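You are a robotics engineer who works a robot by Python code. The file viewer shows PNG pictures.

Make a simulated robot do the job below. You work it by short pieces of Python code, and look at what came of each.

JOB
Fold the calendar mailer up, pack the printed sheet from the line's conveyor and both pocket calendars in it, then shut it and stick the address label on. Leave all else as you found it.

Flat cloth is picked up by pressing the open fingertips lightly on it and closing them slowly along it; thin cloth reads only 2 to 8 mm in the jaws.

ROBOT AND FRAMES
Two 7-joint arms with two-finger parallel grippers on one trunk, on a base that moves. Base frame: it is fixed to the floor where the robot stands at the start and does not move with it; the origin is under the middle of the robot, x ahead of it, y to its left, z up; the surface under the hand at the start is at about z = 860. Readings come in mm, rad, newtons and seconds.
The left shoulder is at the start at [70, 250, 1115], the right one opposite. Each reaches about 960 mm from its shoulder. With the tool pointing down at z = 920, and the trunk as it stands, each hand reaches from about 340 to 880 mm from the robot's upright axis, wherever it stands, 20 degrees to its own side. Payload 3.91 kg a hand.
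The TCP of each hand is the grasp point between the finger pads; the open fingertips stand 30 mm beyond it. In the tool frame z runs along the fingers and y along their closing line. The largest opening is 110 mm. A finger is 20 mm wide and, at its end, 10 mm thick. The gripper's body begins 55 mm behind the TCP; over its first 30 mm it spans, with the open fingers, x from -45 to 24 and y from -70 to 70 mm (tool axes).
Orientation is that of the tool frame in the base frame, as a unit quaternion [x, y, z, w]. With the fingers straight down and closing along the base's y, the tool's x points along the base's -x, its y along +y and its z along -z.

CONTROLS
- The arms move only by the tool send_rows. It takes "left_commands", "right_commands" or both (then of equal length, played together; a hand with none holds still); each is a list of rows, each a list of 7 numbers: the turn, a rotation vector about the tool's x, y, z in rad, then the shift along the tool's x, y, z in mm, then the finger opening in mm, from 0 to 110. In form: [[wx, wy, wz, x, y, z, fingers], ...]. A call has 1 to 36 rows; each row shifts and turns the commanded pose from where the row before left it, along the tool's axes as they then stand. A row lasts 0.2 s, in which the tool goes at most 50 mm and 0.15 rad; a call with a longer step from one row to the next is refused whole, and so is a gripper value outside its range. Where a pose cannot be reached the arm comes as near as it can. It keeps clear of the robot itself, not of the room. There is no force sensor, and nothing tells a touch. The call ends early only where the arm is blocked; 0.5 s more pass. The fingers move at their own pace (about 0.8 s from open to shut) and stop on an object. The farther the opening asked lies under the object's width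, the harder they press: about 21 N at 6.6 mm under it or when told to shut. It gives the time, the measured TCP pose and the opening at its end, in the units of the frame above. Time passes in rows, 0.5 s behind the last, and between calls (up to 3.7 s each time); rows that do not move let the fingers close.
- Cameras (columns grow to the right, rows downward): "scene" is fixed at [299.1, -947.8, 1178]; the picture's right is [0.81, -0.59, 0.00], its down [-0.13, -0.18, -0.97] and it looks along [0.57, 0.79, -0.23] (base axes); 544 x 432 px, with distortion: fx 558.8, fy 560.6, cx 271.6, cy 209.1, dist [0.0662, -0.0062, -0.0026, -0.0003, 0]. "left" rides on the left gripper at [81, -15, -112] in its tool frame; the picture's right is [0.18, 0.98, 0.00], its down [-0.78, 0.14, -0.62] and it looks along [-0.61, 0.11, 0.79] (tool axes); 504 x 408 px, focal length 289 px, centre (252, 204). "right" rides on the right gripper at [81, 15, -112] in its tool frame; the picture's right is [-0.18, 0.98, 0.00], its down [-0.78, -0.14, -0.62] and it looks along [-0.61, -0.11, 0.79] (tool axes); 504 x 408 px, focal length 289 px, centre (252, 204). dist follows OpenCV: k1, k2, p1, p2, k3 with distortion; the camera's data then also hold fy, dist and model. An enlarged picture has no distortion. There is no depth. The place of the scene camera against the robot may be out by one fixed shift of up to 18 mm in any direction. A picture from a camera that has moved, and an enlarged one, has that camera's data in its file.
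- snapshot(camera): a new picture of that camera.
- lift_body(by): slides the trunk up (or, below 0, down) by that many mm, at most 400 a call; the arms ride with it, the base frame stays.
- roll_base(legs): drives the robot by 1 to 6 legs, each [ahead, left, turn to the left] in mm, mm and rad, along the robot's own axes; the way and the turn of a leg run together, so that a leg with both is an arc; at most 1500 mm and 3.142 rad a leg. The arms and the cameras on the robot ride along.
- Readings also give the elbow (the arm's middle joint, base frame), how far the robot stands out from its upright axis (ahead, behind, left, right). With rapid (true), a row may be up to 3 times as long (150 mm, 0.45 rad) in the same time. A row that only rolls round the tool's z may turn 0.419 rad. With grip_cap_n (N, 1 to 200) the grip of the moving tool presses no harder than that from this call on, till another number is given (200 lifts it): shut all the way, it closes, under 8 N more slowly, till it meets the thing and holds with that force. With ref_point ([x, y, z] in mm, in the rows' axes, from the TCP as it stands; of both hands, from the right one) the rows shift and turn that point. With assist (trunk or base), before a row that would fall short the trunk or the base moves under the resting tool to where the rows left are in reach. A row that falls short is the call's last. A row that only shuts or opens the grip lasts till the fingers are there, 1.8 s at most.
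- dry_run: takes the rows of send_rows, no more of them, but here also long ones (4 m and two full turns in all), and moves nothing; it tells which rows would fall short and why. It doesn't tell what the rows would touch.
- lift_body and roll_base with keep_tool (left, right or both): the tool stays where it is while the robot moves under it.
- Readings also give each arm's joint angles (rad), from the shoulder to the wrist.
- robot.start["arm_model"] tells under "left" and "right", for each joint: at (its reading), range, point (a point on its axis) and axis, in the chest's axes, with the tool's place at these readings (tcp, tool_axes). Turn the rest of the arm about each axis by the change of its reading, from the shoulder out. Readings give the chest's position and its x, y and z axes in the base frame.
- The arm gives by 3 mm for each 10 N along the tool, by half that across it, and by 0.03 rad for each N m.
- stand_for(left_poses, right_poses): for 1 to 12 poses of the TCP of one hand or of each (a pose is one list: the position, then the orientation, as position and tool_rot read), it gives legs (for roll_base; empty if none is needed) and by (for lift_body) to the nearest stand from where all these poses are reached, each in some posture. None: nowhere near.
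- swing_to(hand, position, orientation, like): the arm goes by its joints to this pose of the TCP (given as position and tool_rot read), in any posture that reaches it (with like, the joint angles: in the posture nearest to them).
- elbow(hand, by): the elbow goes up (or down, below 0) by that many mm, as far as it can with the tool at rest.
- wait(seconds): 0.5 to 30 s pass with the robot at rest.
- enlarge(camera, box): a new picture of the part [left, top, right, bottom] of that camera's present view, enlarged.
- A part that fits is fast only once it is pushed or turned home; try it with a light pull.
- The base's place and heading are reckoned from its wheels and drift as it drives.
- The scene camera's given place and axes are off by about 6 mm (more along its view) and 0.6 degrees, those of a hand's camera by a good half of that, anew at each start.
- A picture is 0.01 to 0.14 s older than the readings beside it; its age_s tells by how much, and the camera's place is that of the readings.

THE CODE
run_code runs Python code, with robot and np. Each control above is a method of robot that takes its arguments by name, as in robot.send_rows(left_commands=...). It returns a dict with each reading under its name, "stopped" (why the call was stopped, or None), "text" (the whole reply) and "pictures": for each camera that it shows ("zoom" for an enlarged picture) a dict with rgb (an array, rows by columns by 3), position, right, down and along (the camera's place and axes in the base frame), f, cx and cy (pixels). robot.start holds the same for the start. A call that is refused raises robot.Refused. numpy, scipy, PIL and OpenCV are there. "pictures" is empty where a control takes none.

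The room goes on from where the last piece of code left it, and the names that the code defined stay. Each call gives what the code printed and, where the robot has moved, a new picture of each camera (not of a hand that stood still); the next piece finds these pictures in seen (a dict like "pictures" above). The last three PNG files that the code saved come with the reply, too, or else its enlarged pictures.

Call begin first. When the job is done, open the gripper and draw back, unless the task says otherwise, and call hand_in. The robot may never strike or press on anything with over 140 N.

Request:
begin()

```text
The code runs in /workdir/runs/start0.
clock: 0.0
left_position: [579.0, 208.3, 1130.2]
left_tool_rot: [0.001, 1.0, 0.0, -0.001]
left_finger_gap: 110.1
left_joint angles: [1.695, 0.679, -1.192, 1.669, -1.419, 2.011, -2.1]
left_elbow: [391.1, 485.5, 1161.3]
right_position: [503.7, -282.1, 1085.1]
right_tool_rot: [0.001, 1.0, 0.0, -0.001]
right_finger_gap: 109.9
right_joint angles: [1.536, 0.944, -1.07, 1.97, -1.398, 2.011, -2.082]
right_elbow: [318.5, -565.0, 1115.4]
trunk travel left (down, up): [-550.0, 390.0]
robot x, y, heading: [-1.7, 0.5, -0.002]
stands out: [635.0, 290.0, 569.0, 647.0]
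chest position: [3.3, 0.2, 1114.5]
chest axes: [[1.0, 0.0, -0.0039], [0.0, 1.0, 0.0003], [0.0039, -0.0003, 1.0]]
at 0 s; pictures: scene, right, left
```

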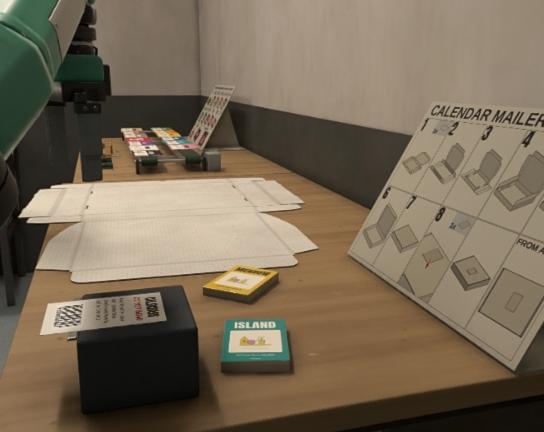

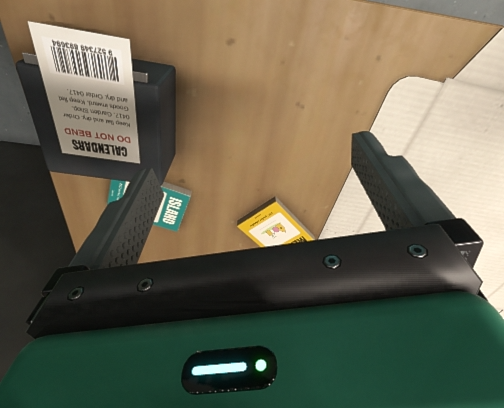

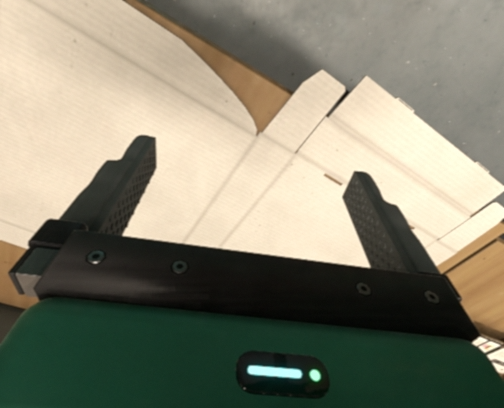

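```python
import numpy as np, cv2
from PIL import Image
print(robot.start.keys())
print(robot.start['arm_model'])
for k,v in robot.start['pictures'].items():
    print(k,{a:b for a,b in v.items() if a!='rgb'})
r=robot.enlarge(camera='scene',box=[340,90,544,380])
Image.fromarray(r['pictures']['zoom']['rgb']).save('a.png')
print(r['pictures']['zoom']['rgb'].shape, r['text'])
r=robot.enlarge(camera='scene',box=[90,70,270,200])
Image.fromarray(r['pictures']['zoom']['rgb']).save('b.png')
r=robot.enlarge(camera='scene',box=[10,150,330,300])
Image.fromarray(r['pictures']['zoom']['rgb']).save('c.png')
```

```text
dict_keys(['stopped', 'text', 'clock', 'left_position', 'left_tool_rot', 'left_finger_gap', 'left_joint angles', 'left_elbow', 'right_position', 'right_tool_rot', 'right_finger_gap', 'right_joint angles', 'right_elbow', 'trunk travel left (down, up)', 'robot x, y, heading', 'stands out', 'chest position', 'chest axes', 'pictures', 'arm_model'])
{'left': {'at': [1.69489, 0.67806, -1.19189, 1.66801, -1.41965, 2.01132, -2.09928], 'range': [[-1.15192, 2.96706], [-0.40143, 2.56563], [-2.56563, 2.56563], [0.03491, 2.51327], [-2.86234, 2.86234], [-2.00713, 2.00713], [-3.00197, 3.00197]], 'point': [[65.6, 174.8, 0.5], [65.6, 250.4, 0.5], [158.3, 325.7, 12.4], [385.2, 486.9, 49.0], [455.3, 405.5, 102.7], [569.4, 209.1, 210.9], [569.7, 209.0, 155.9]], 'axis': [[0.0, -1.0, 0.0003], [-0.1276, 0.0003, 0.9918], [-0.7724, -0.6274, -0.0992], [0.3487, -0.2884, -0.8918], [-0.4535, 0.7808, -0.4298], [0.8634, 0.5046, 0.0057], [-0.0068, 0.0004, 1.0]], 'slides': [False, False, False, False, False, False, False], 'tcp': [570.7, 209.0, 20.9], 'tool_axes': [[-1.0, -0.0005, -0.0068], [-0.0005, 1.0, -0.0004], [0.0068, -0.0004, -1.0]]}, 'right': {'at': [1.53519, 0.94387, -1.06989, 1.97065, -1.39836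, 2.01062, -2.08235], 'range': [[-1.15192, 2.96706], [-0.40143, 2.56563], [-2.56563, 2.56563], [0.03491, 2.51327], [-2.86234, 2.86234], [-2.00713, 2.00713], [-3.00197, 3.00197]], 'point': [[65.6, -174.0, 0.7], [65.6, -249.6, 0.7], [136.0, -346.8, -1.5], [314.6, -563.3, 2.5], [383.1, -480.7, 56.5], [493.8, -282.1, 164.3], [494.2, -282.2, 109.3]], 'axis': [[0.0, -1.0, 0.0003], [-0.0316, -0.0003, -0.9995], [0.5863, -0.8099, -0.0183], [-0.3611, -0.2814, 0.8891], [0.4398, 0.7893, 0.4285], [-0.8721, 0.4893, -0.0063], [0.0069, -0.0005, -1.0]], 'slides': [False, False, False, False, False, False, False], 'tcp': [495.1, -282.2, -25.7], 'tool_axes': [[-1.0, -0.0003, -0.0069], [-0.0003, 1.0, -0.0005], [0.0069, -0.0005, -1.0]]}}
scene {'position': array([ 299.1, -947.8, 1178. ]), 'right': array([ 0.8088, -0.5881,  0.    ]), 'down': array([-0.1329, -0.1828, -0.9741]), 'along': array([ 0.5728,  0.7879, -0.226 ]), 'f': 558.8, 'cx': 271.6, 'cy': 209.1, 'fy': 560.6, 'dist': array([ 0.0662, -0.0062, -0.0026, -0.0003,  0.    ]), 'model': 'radial', 'age_s': 0.08}
right {'position': array([ 421.5, -269.2, 1196.6]), 'right': array([ 1.779e-01,  9.840e-01, -2.000e-04]), 'down': array([ 0.7749, -0.1401,  0.6163]), 'along': array([ 0.6064, -0.1098, -0.7875]), 'f': 288.8, 'cx': 252.0, 'cy': 204.0, 'age_s': 0.031}
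left {'position': array([ 498.8,  192.7, 1243.5]), 'right': array([-1.778e-01,  9.841e-01,  1.000e-04]), 'down': array([0.7764, 0.1402, 0.6144]), 'along': array([ 0.6046,  0.1094, -0.789 ]), 'f': 288.8, 'cx': 252.0, 'cy': 204.0, 'age_s': 0.051}
(435, 544, 3) 1.51 times; it has an f, cx and cy of its own
at 0 s; pictures: a.png, b.png, c.png
```

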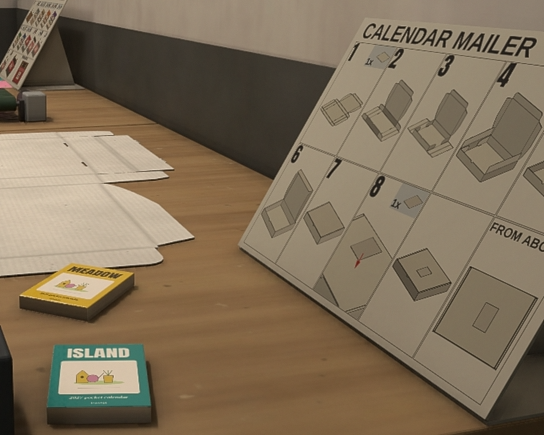

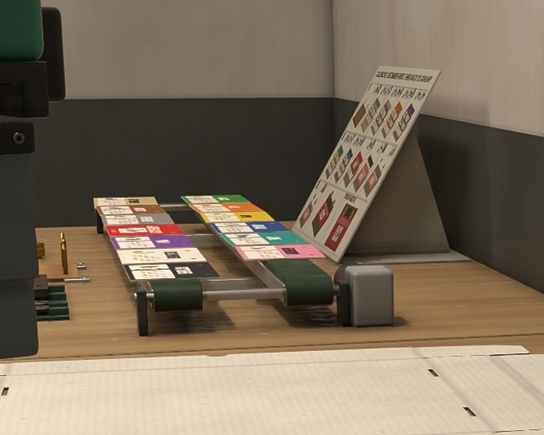

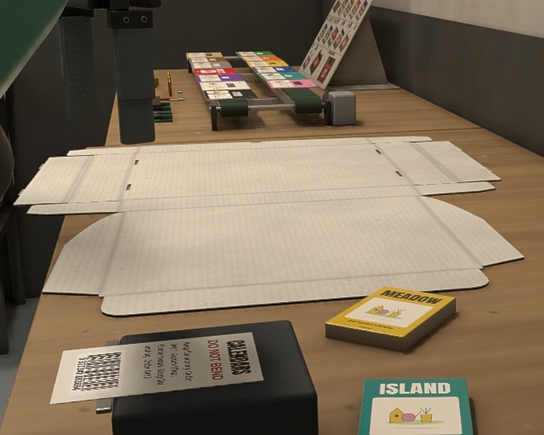

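```python
import time
from scipy.spatial.transform import Rotation as R
np.set_printoptions(precision=3,suppress=True,linewidth=150)
def ray(p,u,v):
    x=(u-p['cx'])/p['f']; y=(v-p['cy'])/p.get('fy',p['f'])
    if 'dist' in p and p.get('dist') is not None:
        K=np.array([[p['f'],0,p['cx']],[0,p.get('fy',p['f']),p['cy']],[0,0,1]])
        x,y=cv2.undistortPoints(np.array([[[u,v]]],float),K,np.array(p['dist'],float))[0,0]
    d=np.array(p['along'])+x*np.array(p['right'])+y*np.array(p['down'])
    return np.array(p['position'],float),d/np.linalg.norm(d)
def hit(p,u,v,z=860):
    o,d=ray(p,u,v); return o+d*(z-o[2])/d[2]
def proj(p,P):
    P=np.atleast_2d(np.array(P,float))-p['position']
    M=np.array([p['right'],p['down'],p['along']])
    c=P@M.T
    K=np.array([[p['f'],0,p['cx']],[0,p.get('fy',p['f']),p['cy']],[0,0,1]])
    d=np.array(p['dist'],float) if p.get('dist') is not None else np.zeros(5)
    return cv2.projectPoints(c,np.zeros(3),np.zeros(3),K,d)[0][:,0]
def tri(*obs):
    A=np.zeros((3,3));b=np.zeros(3);L=[]
    for p,u,v in obs:
        o,d=ray(p,u,v);M=np.eye(3)-np.outer(d,d);A+=M;b+=M@o;L.append((o,M))
    X=np.linalg.solve(A,b)
    return X,[round(float(np.linalg.norm(M@(X-o))),1) for o,M in L]
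S0=robot.start['pictures']
for n,uv in dict(lidfl=(72,282),lidfr=(297,263),fl=(35,268),fr=(318,247),sl=(20,217),sr=(303,203),far_l=(52,185),far_r=(262,178),card1=(347,254),card2=(513,370),isl=(255,372),mea=(245,302),lab=(82,414),lab2=(198,396),conv=(137,174),conv2=(220,171)).items():
    print(n,hit(S0['scene'],*uv))
print(hit(S0['right'],405,77),hit(S0['left'],323,70),hit(S0['left'],367,76),hit(S0['left'],258,134))
```

```text
lidfl [542.426 -69.059 860.   ]
lidfr [ 892.771 -208.078  860.   ]
fl [513.151  37.31  860.   ]
fr [ 986.561 -155.991  860.   ]
sl [579.226 438.706 860.   ]
sr [1213.903  169.493  860.   ]
far_l [752.828 813.472 860.   ]
far_r [1346.078  546.328  860.   ]
card1 [1001.201 -221.827  860.   ]
card2 [ 856.094 -640.107  860.   ]
isl [ 618.528 -476.957  860.   ]
mea [ 719.749 -302.808  860.   ]
lab [ 439.04  -442.148  860.   ]
lab2 [ 544.119 -481.905  860.   ]
conv [1043.234  859.567  860.   ]
conv2 [1307.756  751.495  860.   ]
[ 535.929 -118.77   860.   ] [570.443 294.921 860.   ] [567.346 351.384 860.   ] [667.555 231.897 860.   ]
at 0 s; pictures: none, as the robot has not moved
```

```python
r=robot.lift_body(by=330)
print(r['text'])
```

```text
clock: 4.4
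left_position: [580.4, 207.6, 1461.1]
left_tool_rot: [0.001, 1.0, 0.0, -0.002]
left_finger_gap: 110.1
left_joint angles: [1.698, 0.677, -1.192, 1.667, -1.417, 2.014, -2.098]
left_elbow: [390.0, 486.9, 1494.2]
right_position: [504.3, -282.8, 1412.7]
right_tool_rot: [0.001, 1.0, 0.0, -0.001]
right_finger_gap: 109.9
right_joint angles: [1.539, 0.944, -1.072, 1.97, -1.395, 2.011, -2.08]
right_elbow: [319.9, -560.8, 1444.9]
trunk travel left (down, up): [-880.0, 60.0]
robot x, y, heading: [-1.7, 0.5, -0.002]
stands out: [636.0, 290.0, 569.0, 647.0]
chest position: [6.0, -0.6, 1442.6]
chest axes: [[1.0, 0.0, -0.0042], [0.0, 1.0, 0.0004], [0.0042, -0.0004, 1.0]]
at 4 s; pictures: scene, right, left
```

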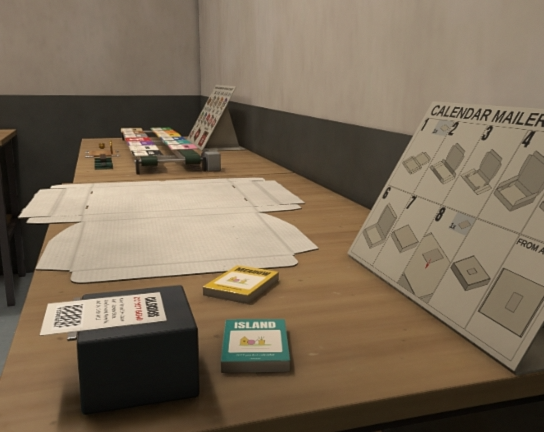

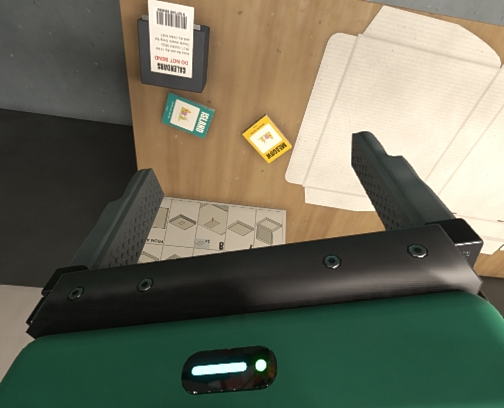

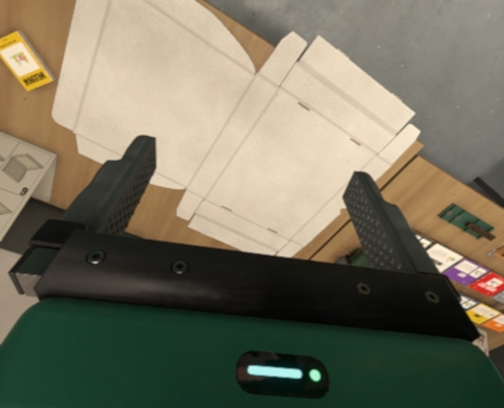

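```python
ST={}
def upd(r):
    for k,v in r.items():
        if k not in('pictures','text'): ST[k]=v
    return r
upd(r)
def meas(h):
    return np.array(ST[h+'_position'],float),R.from_quat(ST[h+'_tool_rot'])
GR={'left':110,'right':110}
CMD={h:meas(h) for h in GR}
def sync(h=None):
    for k in ([h] if h else GR): CMD[k]=meas(k)
def Rz(d): return R.from_euler('z',d,degrees=True)
def axes(z,y=None,x=None):
    z=np.array(z,float);z/=np.linalg.norm(z)
    if y is not None:
        y=np.array(y,float);y=y-z*(y@z);y/=np.linalg.norm(y);x=np.cross(y,z)
    else:
        x=np.array(x,float);x=x-z*(x@z);x/=np.linalg.norm(x);y=np.cross(z,x)
    return R.from_matrix(np.array([x,y,z]).T)
DOWN=axes([0,0,-1],[0,1,0])
def nsteps(a,b,v,w):
    return max(1,int(np.ceil(max(np.linalg.norm(b[0]-a[0])/v,(a[1].inv()*b[1]).magnitude()/w)-1e-9)))
def interp(a,b,n):
    rv=(a[1].inv()*b[1]).as_rotvec()
    return [(a[0]+(b[0]-a[0])*i/n,a[1]*R.from_rotvec(rv*i/n)) for i in range(1,n+1)]
def torows(a,poses,grips):
    rows=[]
    for p,g in zip(poses,grips):
        rows.append([float(x) for x in list((a[1].inv()*p[1]).as_rotvec())+list(a[1].inv().apply(p[0]-a[0]))+[g]]);a=p
    return rows
def plan(wps,v=45,w=0.14):
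    # wps: list of dicts hand->(pos,rot,grip) ; optional 'v','w','n'
    hands=[h for h in GR if any(h in x for x in wps)]
    cur={h:CMD[h] for h in hands};g=dict(GR);P={h:[] for h in hands};G={h:[] for h in hands}
    for x in wps:
        t={}
        for h in hands:
            e=x.get(h,(None,None))
            t[h]=(cur[h][0] if e[0] is None else np.array(e[0],float),cur[h][1] if e[1] is None else e[1])
            if len(e)>2 and e[2] is not None: g[h]=e[2]
        n=max([nsteps(cur[h],t[h],x.get('v',v),x.get('w',w)) for h in hands]+[x.get('n',1)])
        for h in hands:
            P[h]+=interp(cur[h],t[h],n);G[h]+=[g[h]]*n;cur[h]=t[h]
    return hands,P,G
def status(hands=('left','right')):
    for h in hands:
        p,q=meas(h)
        print(h,'pos',p.round(1),'err',(p-CMD[h][0]).round(1),'rerr',np.degrees((q*CMD[h][1].inv()).as_rotvec()).round(1),'gap',ST[h+'_finger_gap'],'q',ST[h+'_joint angles'])
LAST={}
def go(wps,v=45,w=0.14,quiet=False,**kw):
    hands,P,G=plan(wps,v,w)
    N=len(P[hands[0]])
    for i in range(0,N,36):
        a={h+'_commands':torows(CMD[h],P[h][i:i+36],G[h][i:i+36]) for h in hands}
        r=upd(robot.send_rows(**a,**kw));LAST['r']=r
        for h in hands: CMD[h]=P[h][i:i+36][-1];GR[h]=G[h][i:i+36][-1]
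        if r['stopped']:
            print('STOPPED',r['stopped']);print(r['text']);status(hands)
            for h in hands: sync(h)
            raise RuntimeError('stopped')
    if not quiet: status(hands)
    return r
def mv(h,p=None,q=None,g=None,**kw): return go([{h:(p,q,g)}],**kw)
def dry(wps,v=45,w=0.14):
    hands,P,G=plan(wps,v,w)
    k=int(np.ceil(len(P[hands[0]])/36))
    a={}
    for h in hands:
        idx=list(range(len(P[h])-1,-1,-k))[::-1]
        a[h+'_commands']=torows(CMD[h],[P[h][i] for i in idx],[G[h][i] for i in idx])
    r=robot.dry_run(**a);print(r['text']);return r
def snap(c): return robot.snapshot(camera=c)['pictures'][c]
def zoom(c,box,name=None):
    p=robot.enlarge(camera=c,box=[int(b) for b in box])['pictures']['zoom']
    if name: Image.fromarray(p['rgb']).save(name)
    return p
def save(im,name,rot=False,s=1):
    im=im['rgb'] if isinstance(im,dict) else im
    if rot: im=im[::-1,::-1]
    if s!=1: im=cv2.resize(np.ascontiguousarray(im),None,fx=s,fy=s,interpolation=cv2.INTER_CUBIC)
    Image.fromarray(np.ascontiguousarray(im)).save(name)
V1=dict(seen)
qr=Rz(-20)*R.from_euler('y',-25,degrees=True)*DOWN
ql=Rz(25)*R.from_euler('y',-25,degrees=True)*DOWN
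dry([{'right':([640,-350,1300],qr),'left':([700,400,1400],ql)}])
```

```text
every row is in reach
at 4 s; pictures: scene
```

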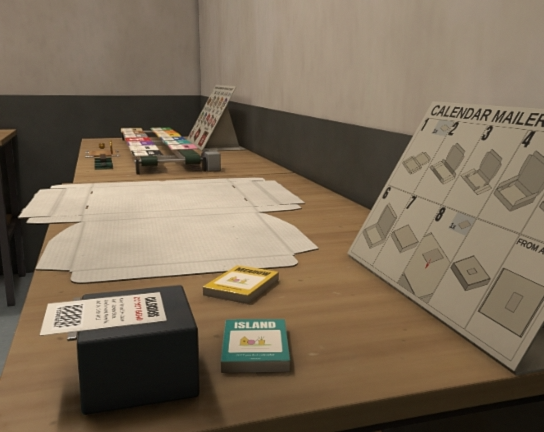

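```python
go([{'right':([680,-380,1300],qr),'left':([700,400,1400],ql)}])
p=snap('right');save(p,'a.png',True,2)
p=snap('left');save(p,'b.png',True,2)
```

```text
left pos [ 697.8  401.2 1401.4] err [-2.2  1.2  1.4] rerr [ 0.1 -0.2  0.2] gap 110.1 q [1.74, 0.949, -1.497, 1.567, -1.855, 1.559, -2.108]
right pos [ 679.8 -380.3 1302.6] err [-0.2 -0.3  2.6] rerr [ 0.2 -0.1  0.5] gap 109.9 q [1.454, 0.99, -1.346, 1.698, -1.995, 1.477, -2.107]
at 7 s; pictures: scene, right, left, a.png, b.png
```

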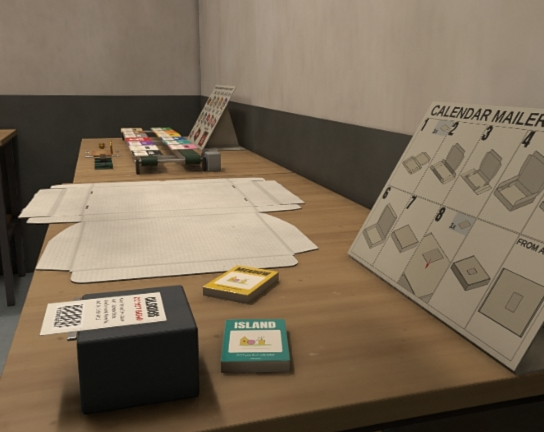

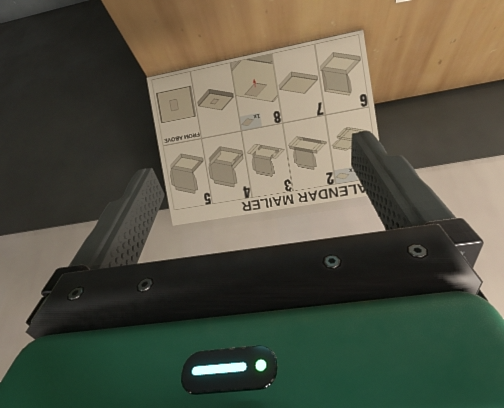

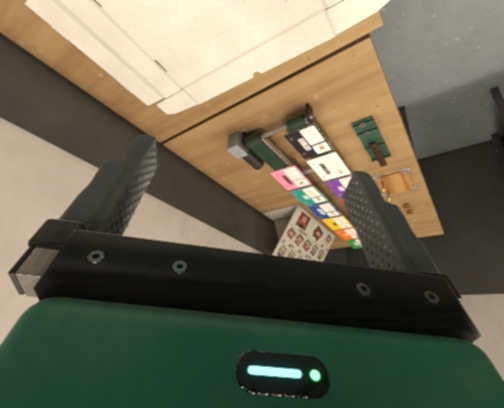

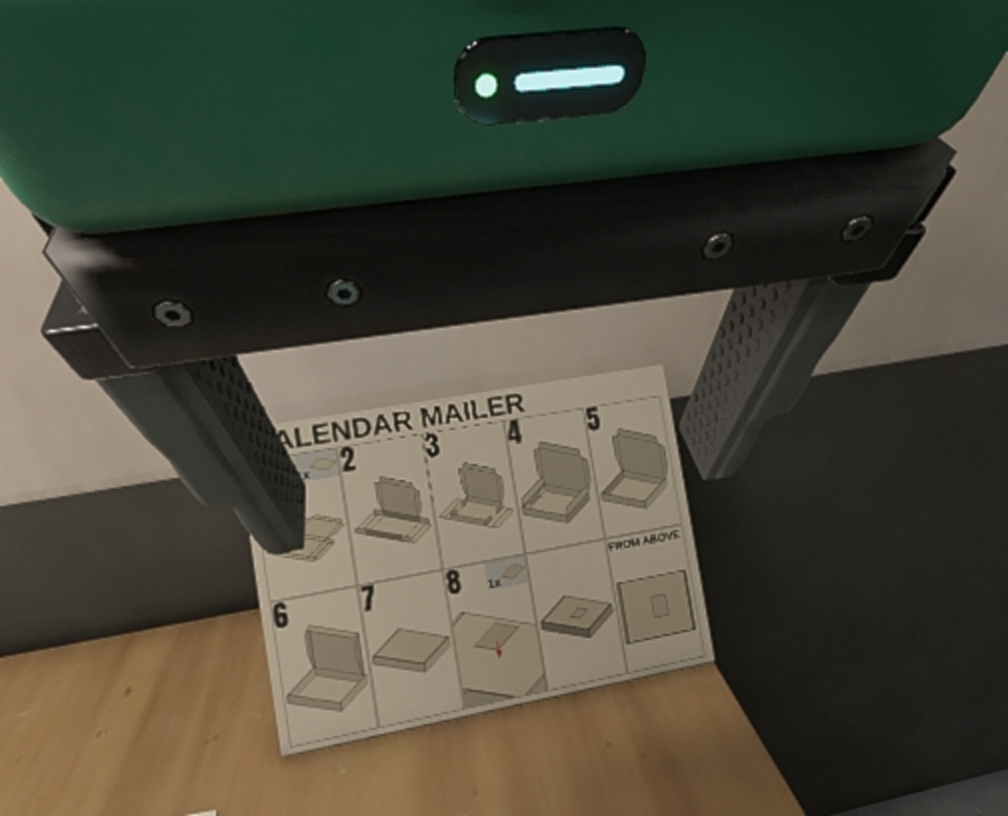

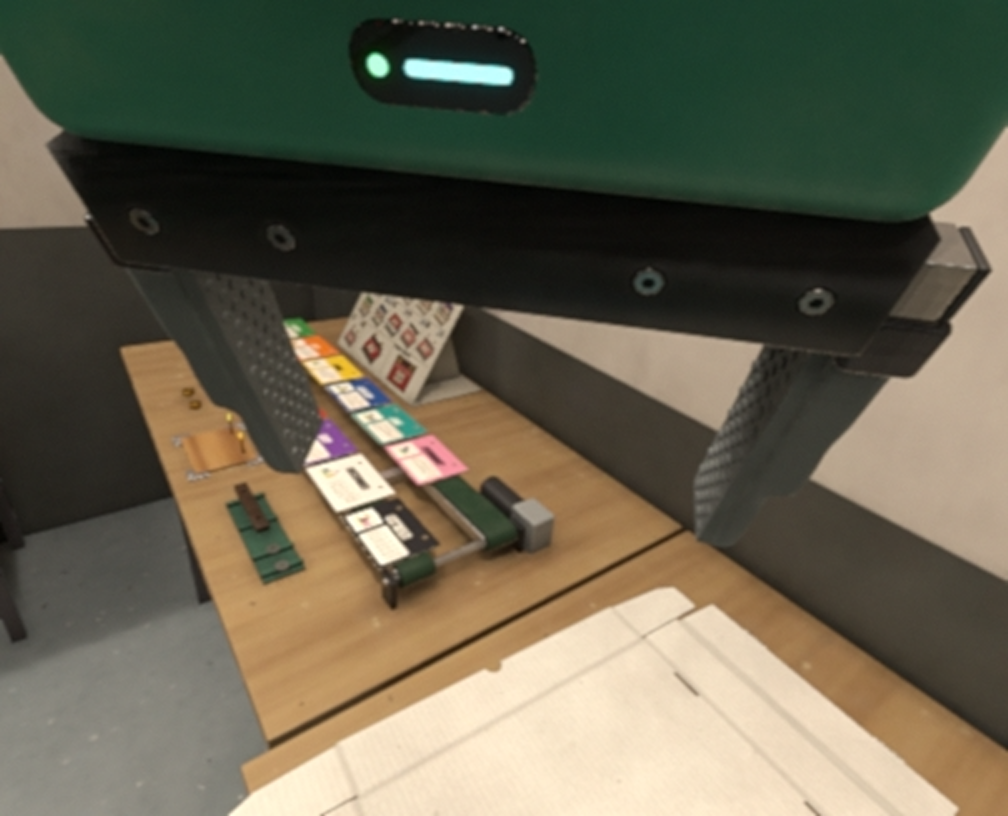

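```python
go([{'right':([700,-380,1200],Rz(-12)*R.from_euler('y',-42,degrees=True)*DOWN)}])
p=snap('right');save(p,'a.png',True,2)
```

```text
right pos [ 699.1 -380.2 1201.9] err [-0.9 -0.2  1.9] rerr [-0.1  0.1  0.2] gap 109.9 q [1.243, 1.031, -1.405, 1.765, -2.41, 1.094, -2.019]
at 8 s; pictures: scene, right, a.png
```

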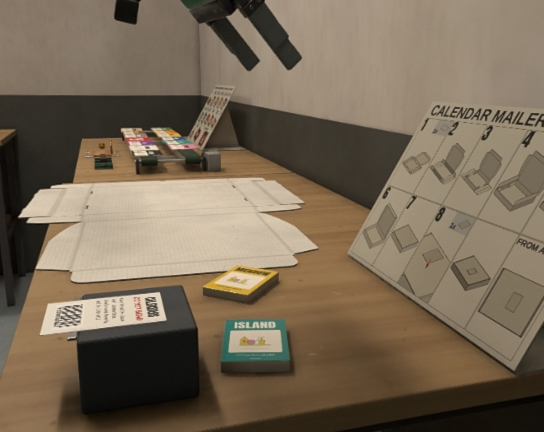

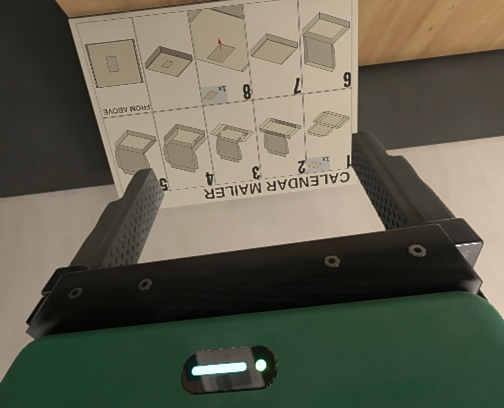

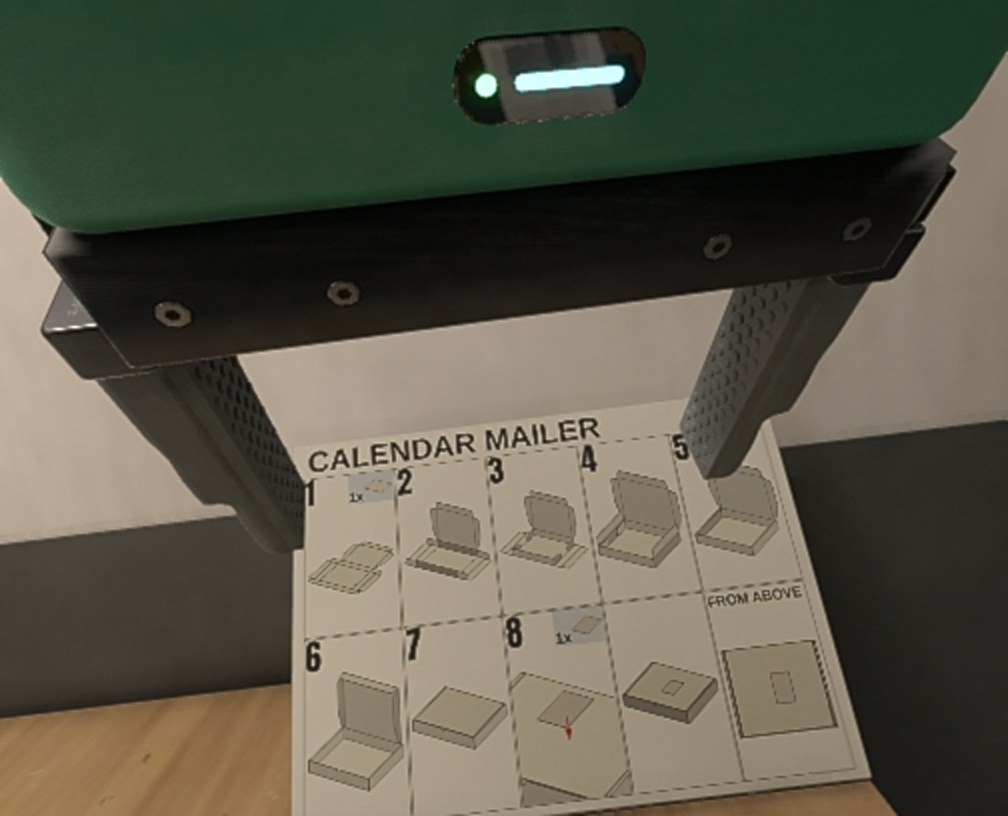

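```python
save(zoom('right',[250,95,355,180]),'a.png',True,2)
save(zoom('right',[155,100,260,185]),'b.png',True,2)
save(zoom('right',[245,5,355,95]),'c.png',True,2)
```

```text
at 8 s; pictures: a.png, b.png, c.png
```

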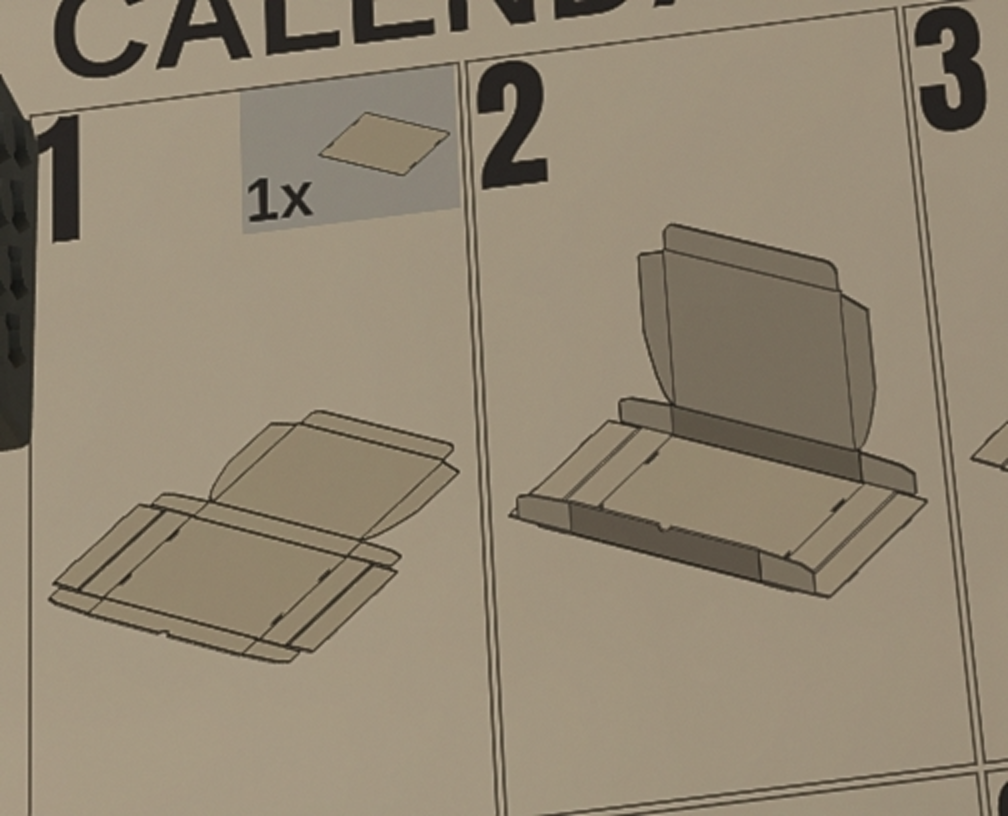

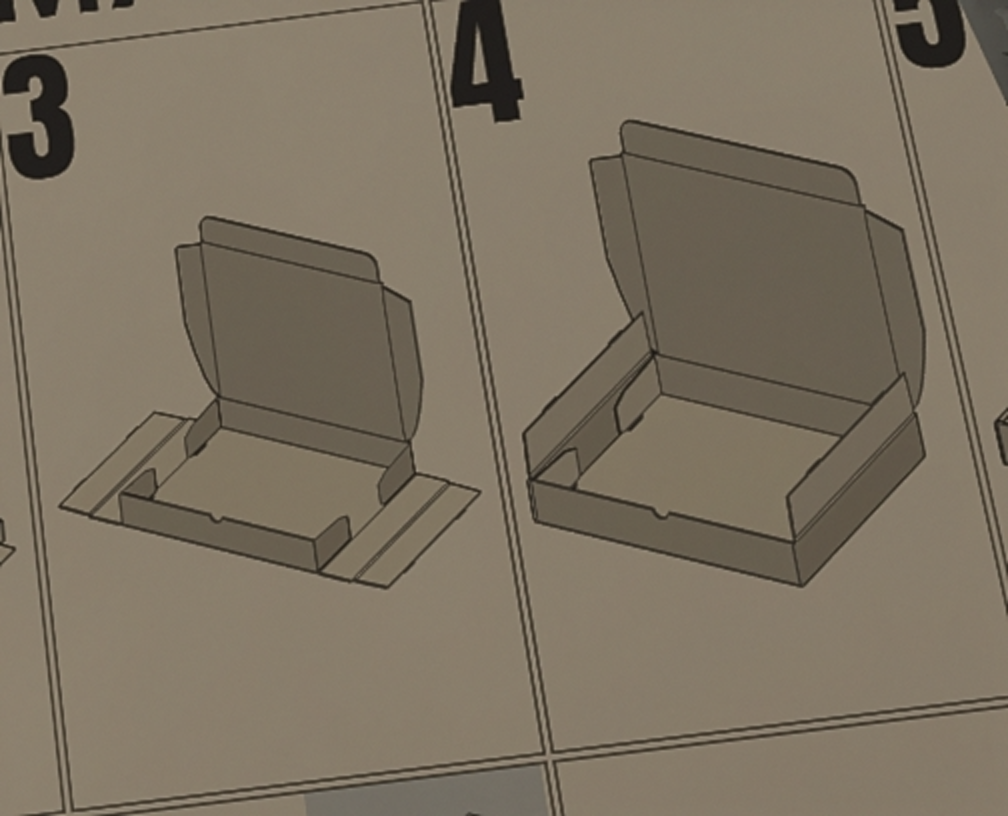

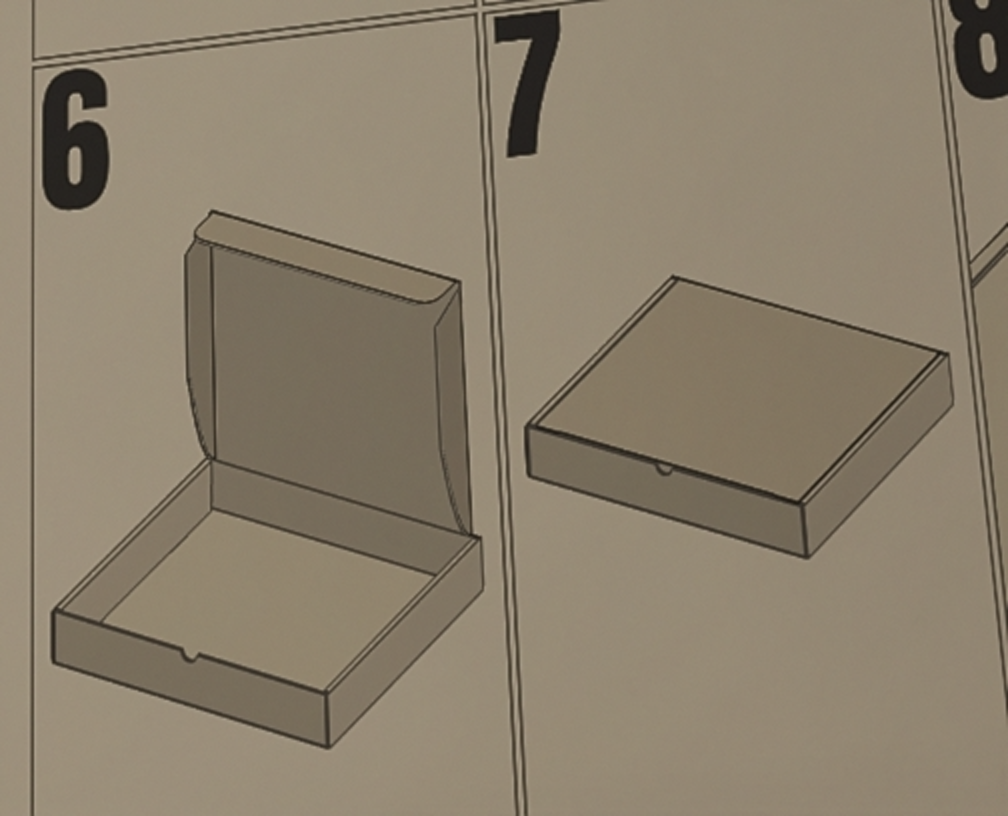

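```python
save(zoom('right',[185,0,275,110]),'a.png',True,2)
save(zoom('right',[75,15,200,115]),'b.png',True,2)
go([{'right':([700,-420,1200],Rz(-22)*R.from_euler('y',-42,degrees=True)*DOWN)}])
p=snap('right')
save(zoom('right',[160,95,280,200]),'c.png',True,2)
```

```text
right pos [ 700.  -418.8 1202.6] err [0.  1.2 2.6] rerr [-0.   0.2  0.2] gap 109.9 q [1.237, 1.045, -1.391, 1.728, -2.436, 1.169, -1.915]
at 10 s; pictures: scene, right, a.png, b.png, c.png
```

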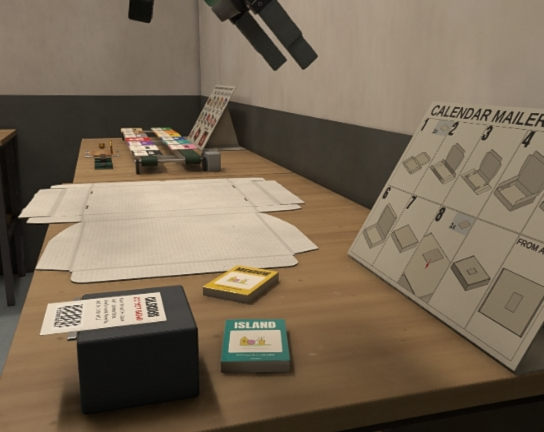

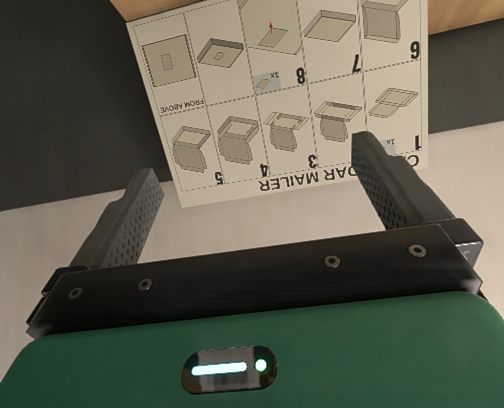

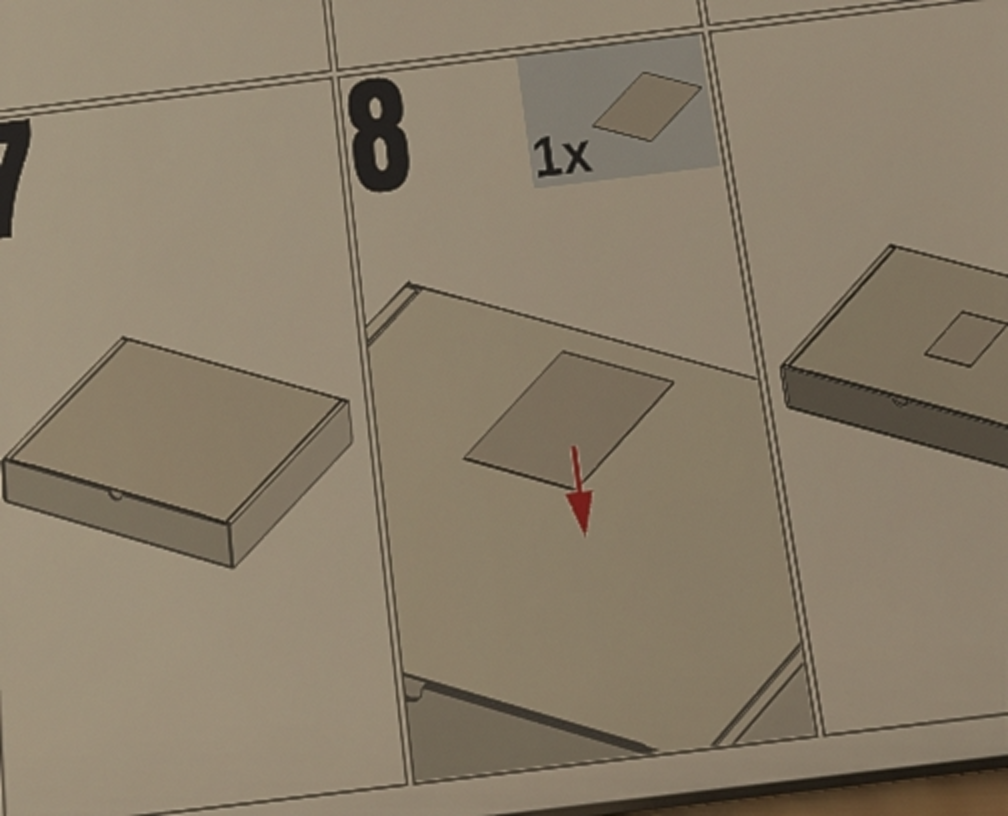

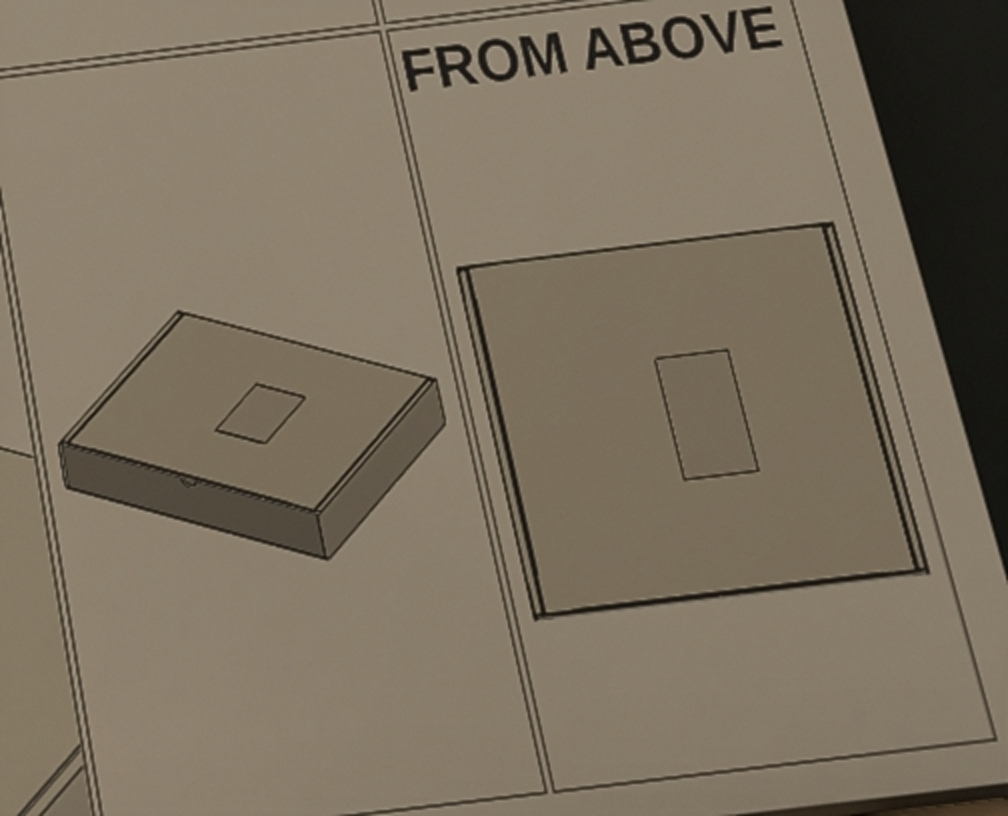

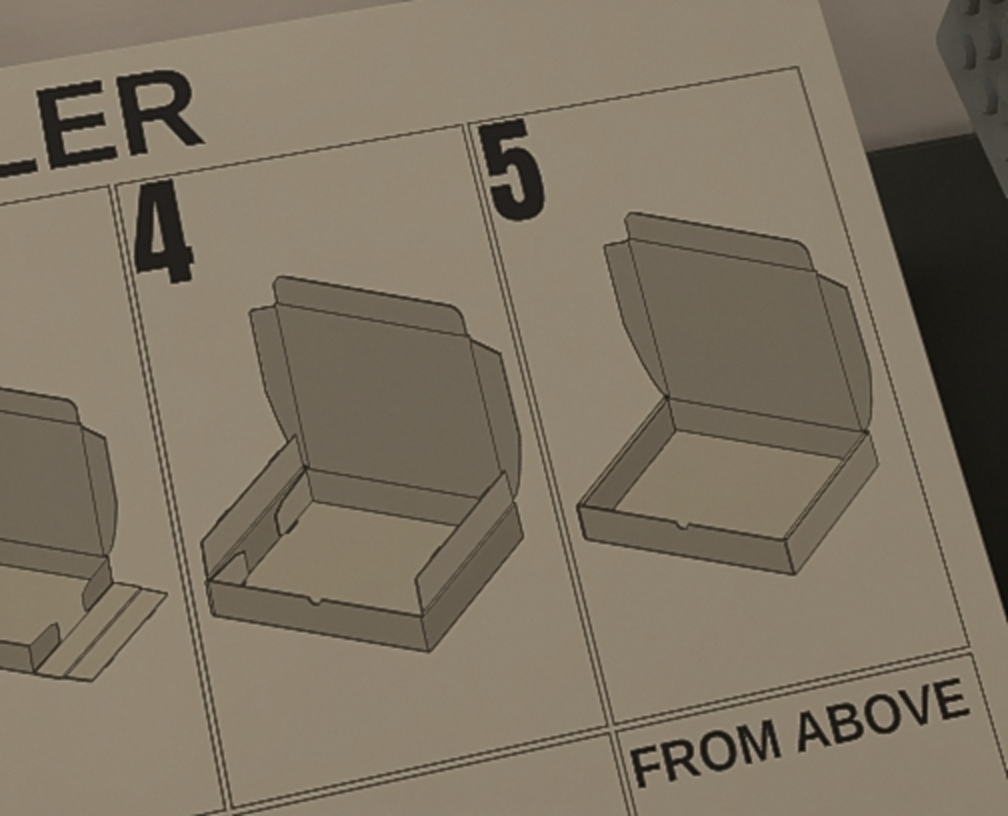

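```python
def ortho(p,x0,x1,y0,y1,z=860,s=1.0,T=None,grid=50):
    # picture: up = +x, left = +y
    H=int((x1-x0)*s);W=int((y1-y0)*s)
    X,Y=np.meshgrid(x1-np.arange(H)/s,y1-np.arange(W)/s,indexing='ij')
    P=np.stack([X.ravel(),Y.ravel(),np.full(X.size,z)],1)
    if T is not None: P=T(P)
    c=(P-p['position'])@np.array([p['right'],p['down'],p['along']]).T
    x=c[:,0]/c[:,2];y=c[:,1]/c[:,2]
    if p.get('dist') is not None:
        k1,k2,p1,p2,k3=p['dist'];r2=x*x+y*y;f=1+k1*r2+k2*r2*r2
        x,y=x*f+2*p1*x*y+p2*(r2+2*x*x),y*f+p1*(r2+2*y*y)+2*p2*x*y
    u=np.where(c[:,2]>0,x*p['f']+p['cx']-0.5,-10);v=y*p.get('fy',p['f'])+p['cy']-0.5
    im=cv2.remap(np.ascontiguousarray(p['rgb']),u.reshape(H,W).astype('f4'),v.reshape(H,W).astype('f4'),cv2.INTER_CUBIC)
    if grid:
        for gx in np.arange(np.ceil(x0/grid)*grid,x1,grid):
            cv2.putText(im,'%d'%gx,(2,int((x1-gx)*s)+4),0,0.4,(255,0,0),1)
            for gy in np.arange(np.ceil(y0/grid)*grid,y1,grid):
                cv2.drawMarker(im,(int(round((y1-gy)*s)),int(round((x1-gx)*s))),(0,0,255),cv2.MARKER_CROSS,5,1)
        for gy in np.arange(np.ceil(y0/grid)*grid,y1,grid):
            cv2.putText(im,'%d'%gy,(int((y1-gy)*s)-12,12),0,0.4,(255,0,0),1)
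    return im
qv=R.from_euler('y',12,degrees=True)*DOWN
go([{'right':([700,-180,1400],Rz(-5)*qv),'left':([770,300,1400],Rz(-25)*qv)}])
A=snap('left');B=snap('right')
save(ortho(A,400,1300,-300,700),'a.png');save(ortho(B,300,1200,-700,300),'b.png')
```

```text
left pos [ 753.4  322.8 1401.2] err [-16.6  22.8   1.2] rerr [ 0.2 -8.4 10.3] gap 110.1 q [1.754, 0.534, -1.513, 0.941, -1.576, 1.861, -2.99]
right pos [ 698.  -209.9 1376.4] err [ -2.  -29.9 -23.6] rerr [-1.6 -6.5 -1.9] gap 109.9 q [1.684, 0.527, -1.436, 1.239, -1.484, 1.854, -2.281]
at 12 s; pictures: scene, right, left, a.png, b.png
```

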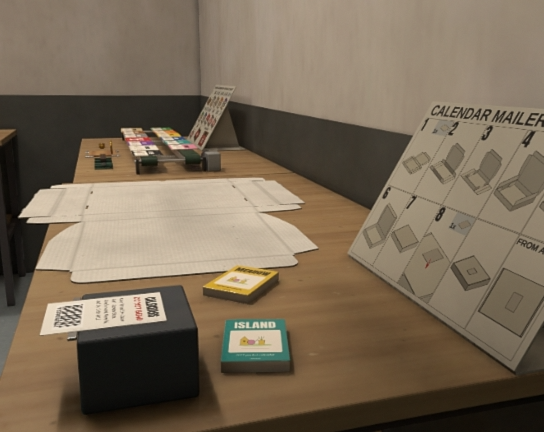

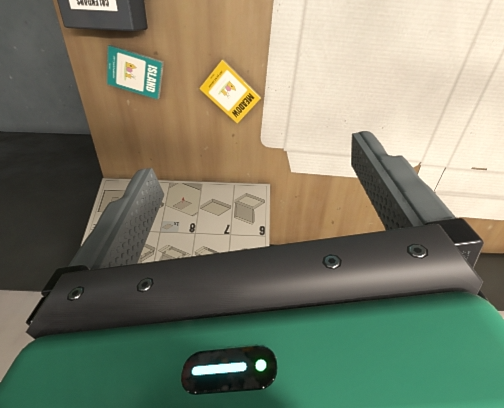

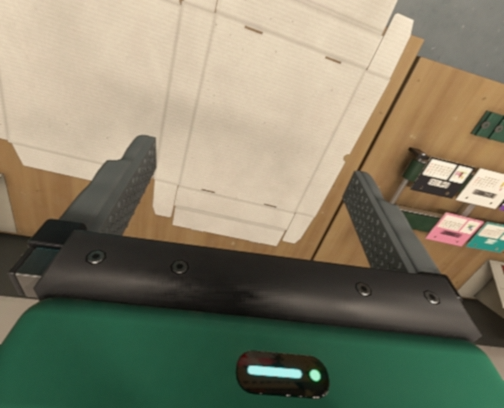

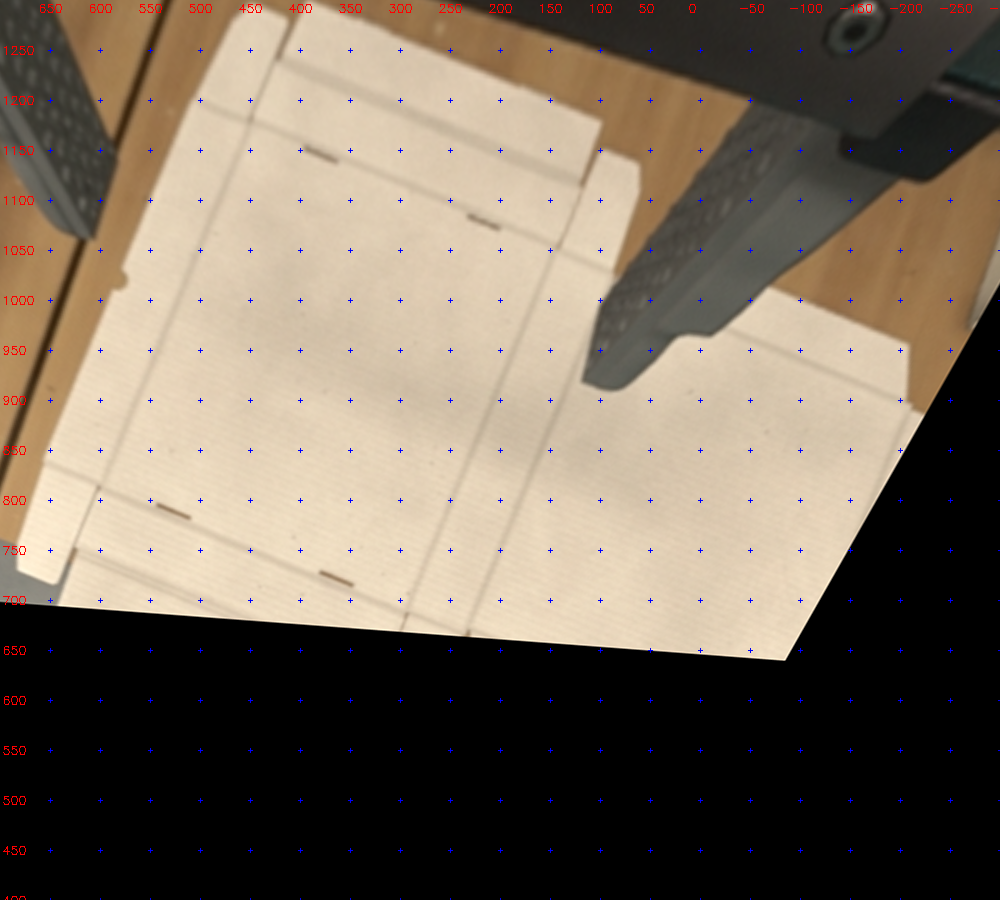

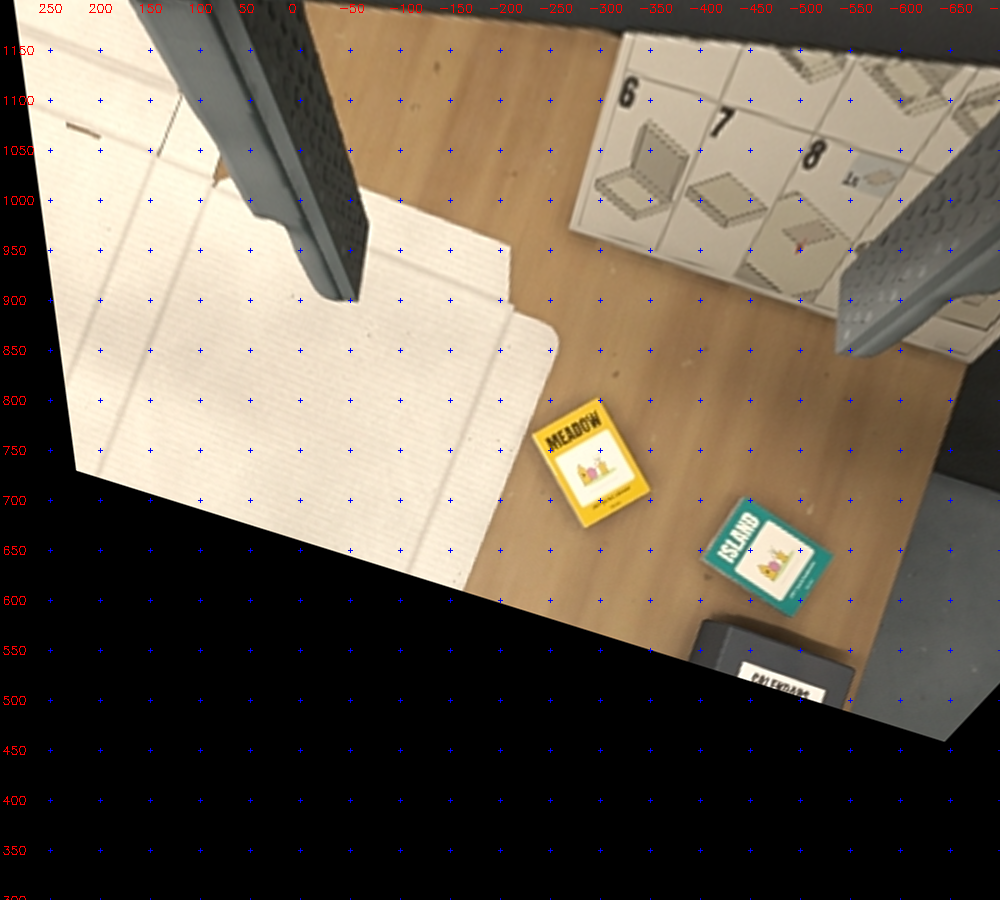

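```python
print(LAST['r']['text']);print(LAST['r'].keys())
save(ortho(V1['left'],400,1300,-300,700),'a.png');save(ortho(V1['right'],300,1200,-700,300),'b.png')
```

```text
clock: 12.4
left_position: [753.4, 322.8, 1401.2]
left_tool_rot: [0.125, 0.991, 0.031, -0.033]
left_finger_gap: 110.1
left_joint angles: [1.754, 0.534, -1.513, 0.941, -1.576, 1.861, -2.99]
left_elbow: [418.2, 435.6, 1515.3]
left hand out of reach, approached as far as the arm can: row 7 (row 7: joint 7 at its end (1 is at the shoulder); short by 10.0 mm and 0.087 rad)
right_position: [698.0, -209.9, 1376.4]
right_tool_rot: [0.061, 0.997, -0.005, -0.047]
right_finger_gap: 109.9
right_joint angles: [1.684, 0.527, -1.436, 1.239, -1.484, 1.854, -2.281]
right_elbow: [423.6, -434.3, 1488.9]
left joints allow a turn about the tool's z of: [0.0, -5.934]
right joints allow a turn about the tool's z of: [5.236, -0.698]
trunk travel left (down, up): [-884.0, 56.0]
robot x, y, heading: [-1.7, 0.5, -0.002]
stands out: [818.0, 290.0, 507.0, 512.0]
chest position: [6.7, 0.5, 1449.0]
chest axes: [[1.0, 0.0001, -0.0049], [-0.0001, 1.0, -0.0002], [0.0049, 0.0002, 1.0]]
dict_keys(['stopped', 'text', 'clock', 'left_position', 'left_tool_rot', 'left_finger_gap', 'left_joint angles', 'left_elbow', 'left hand out of reach, approached as far as the arm can', 'right_position', 'right_tool_rot', 'right_finger_gap', 'right_joint angles', 'right_elbow', "left joints allow a turn about the tool's z of", "right joints allow a turn about the tool's z of", 'trunk travel left (down, up)', 'robot x, y, heading', 'stands out', 'chest position', 'chest axes', 'pictures'])
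at 12 s; pictures: a.png, b.png
```

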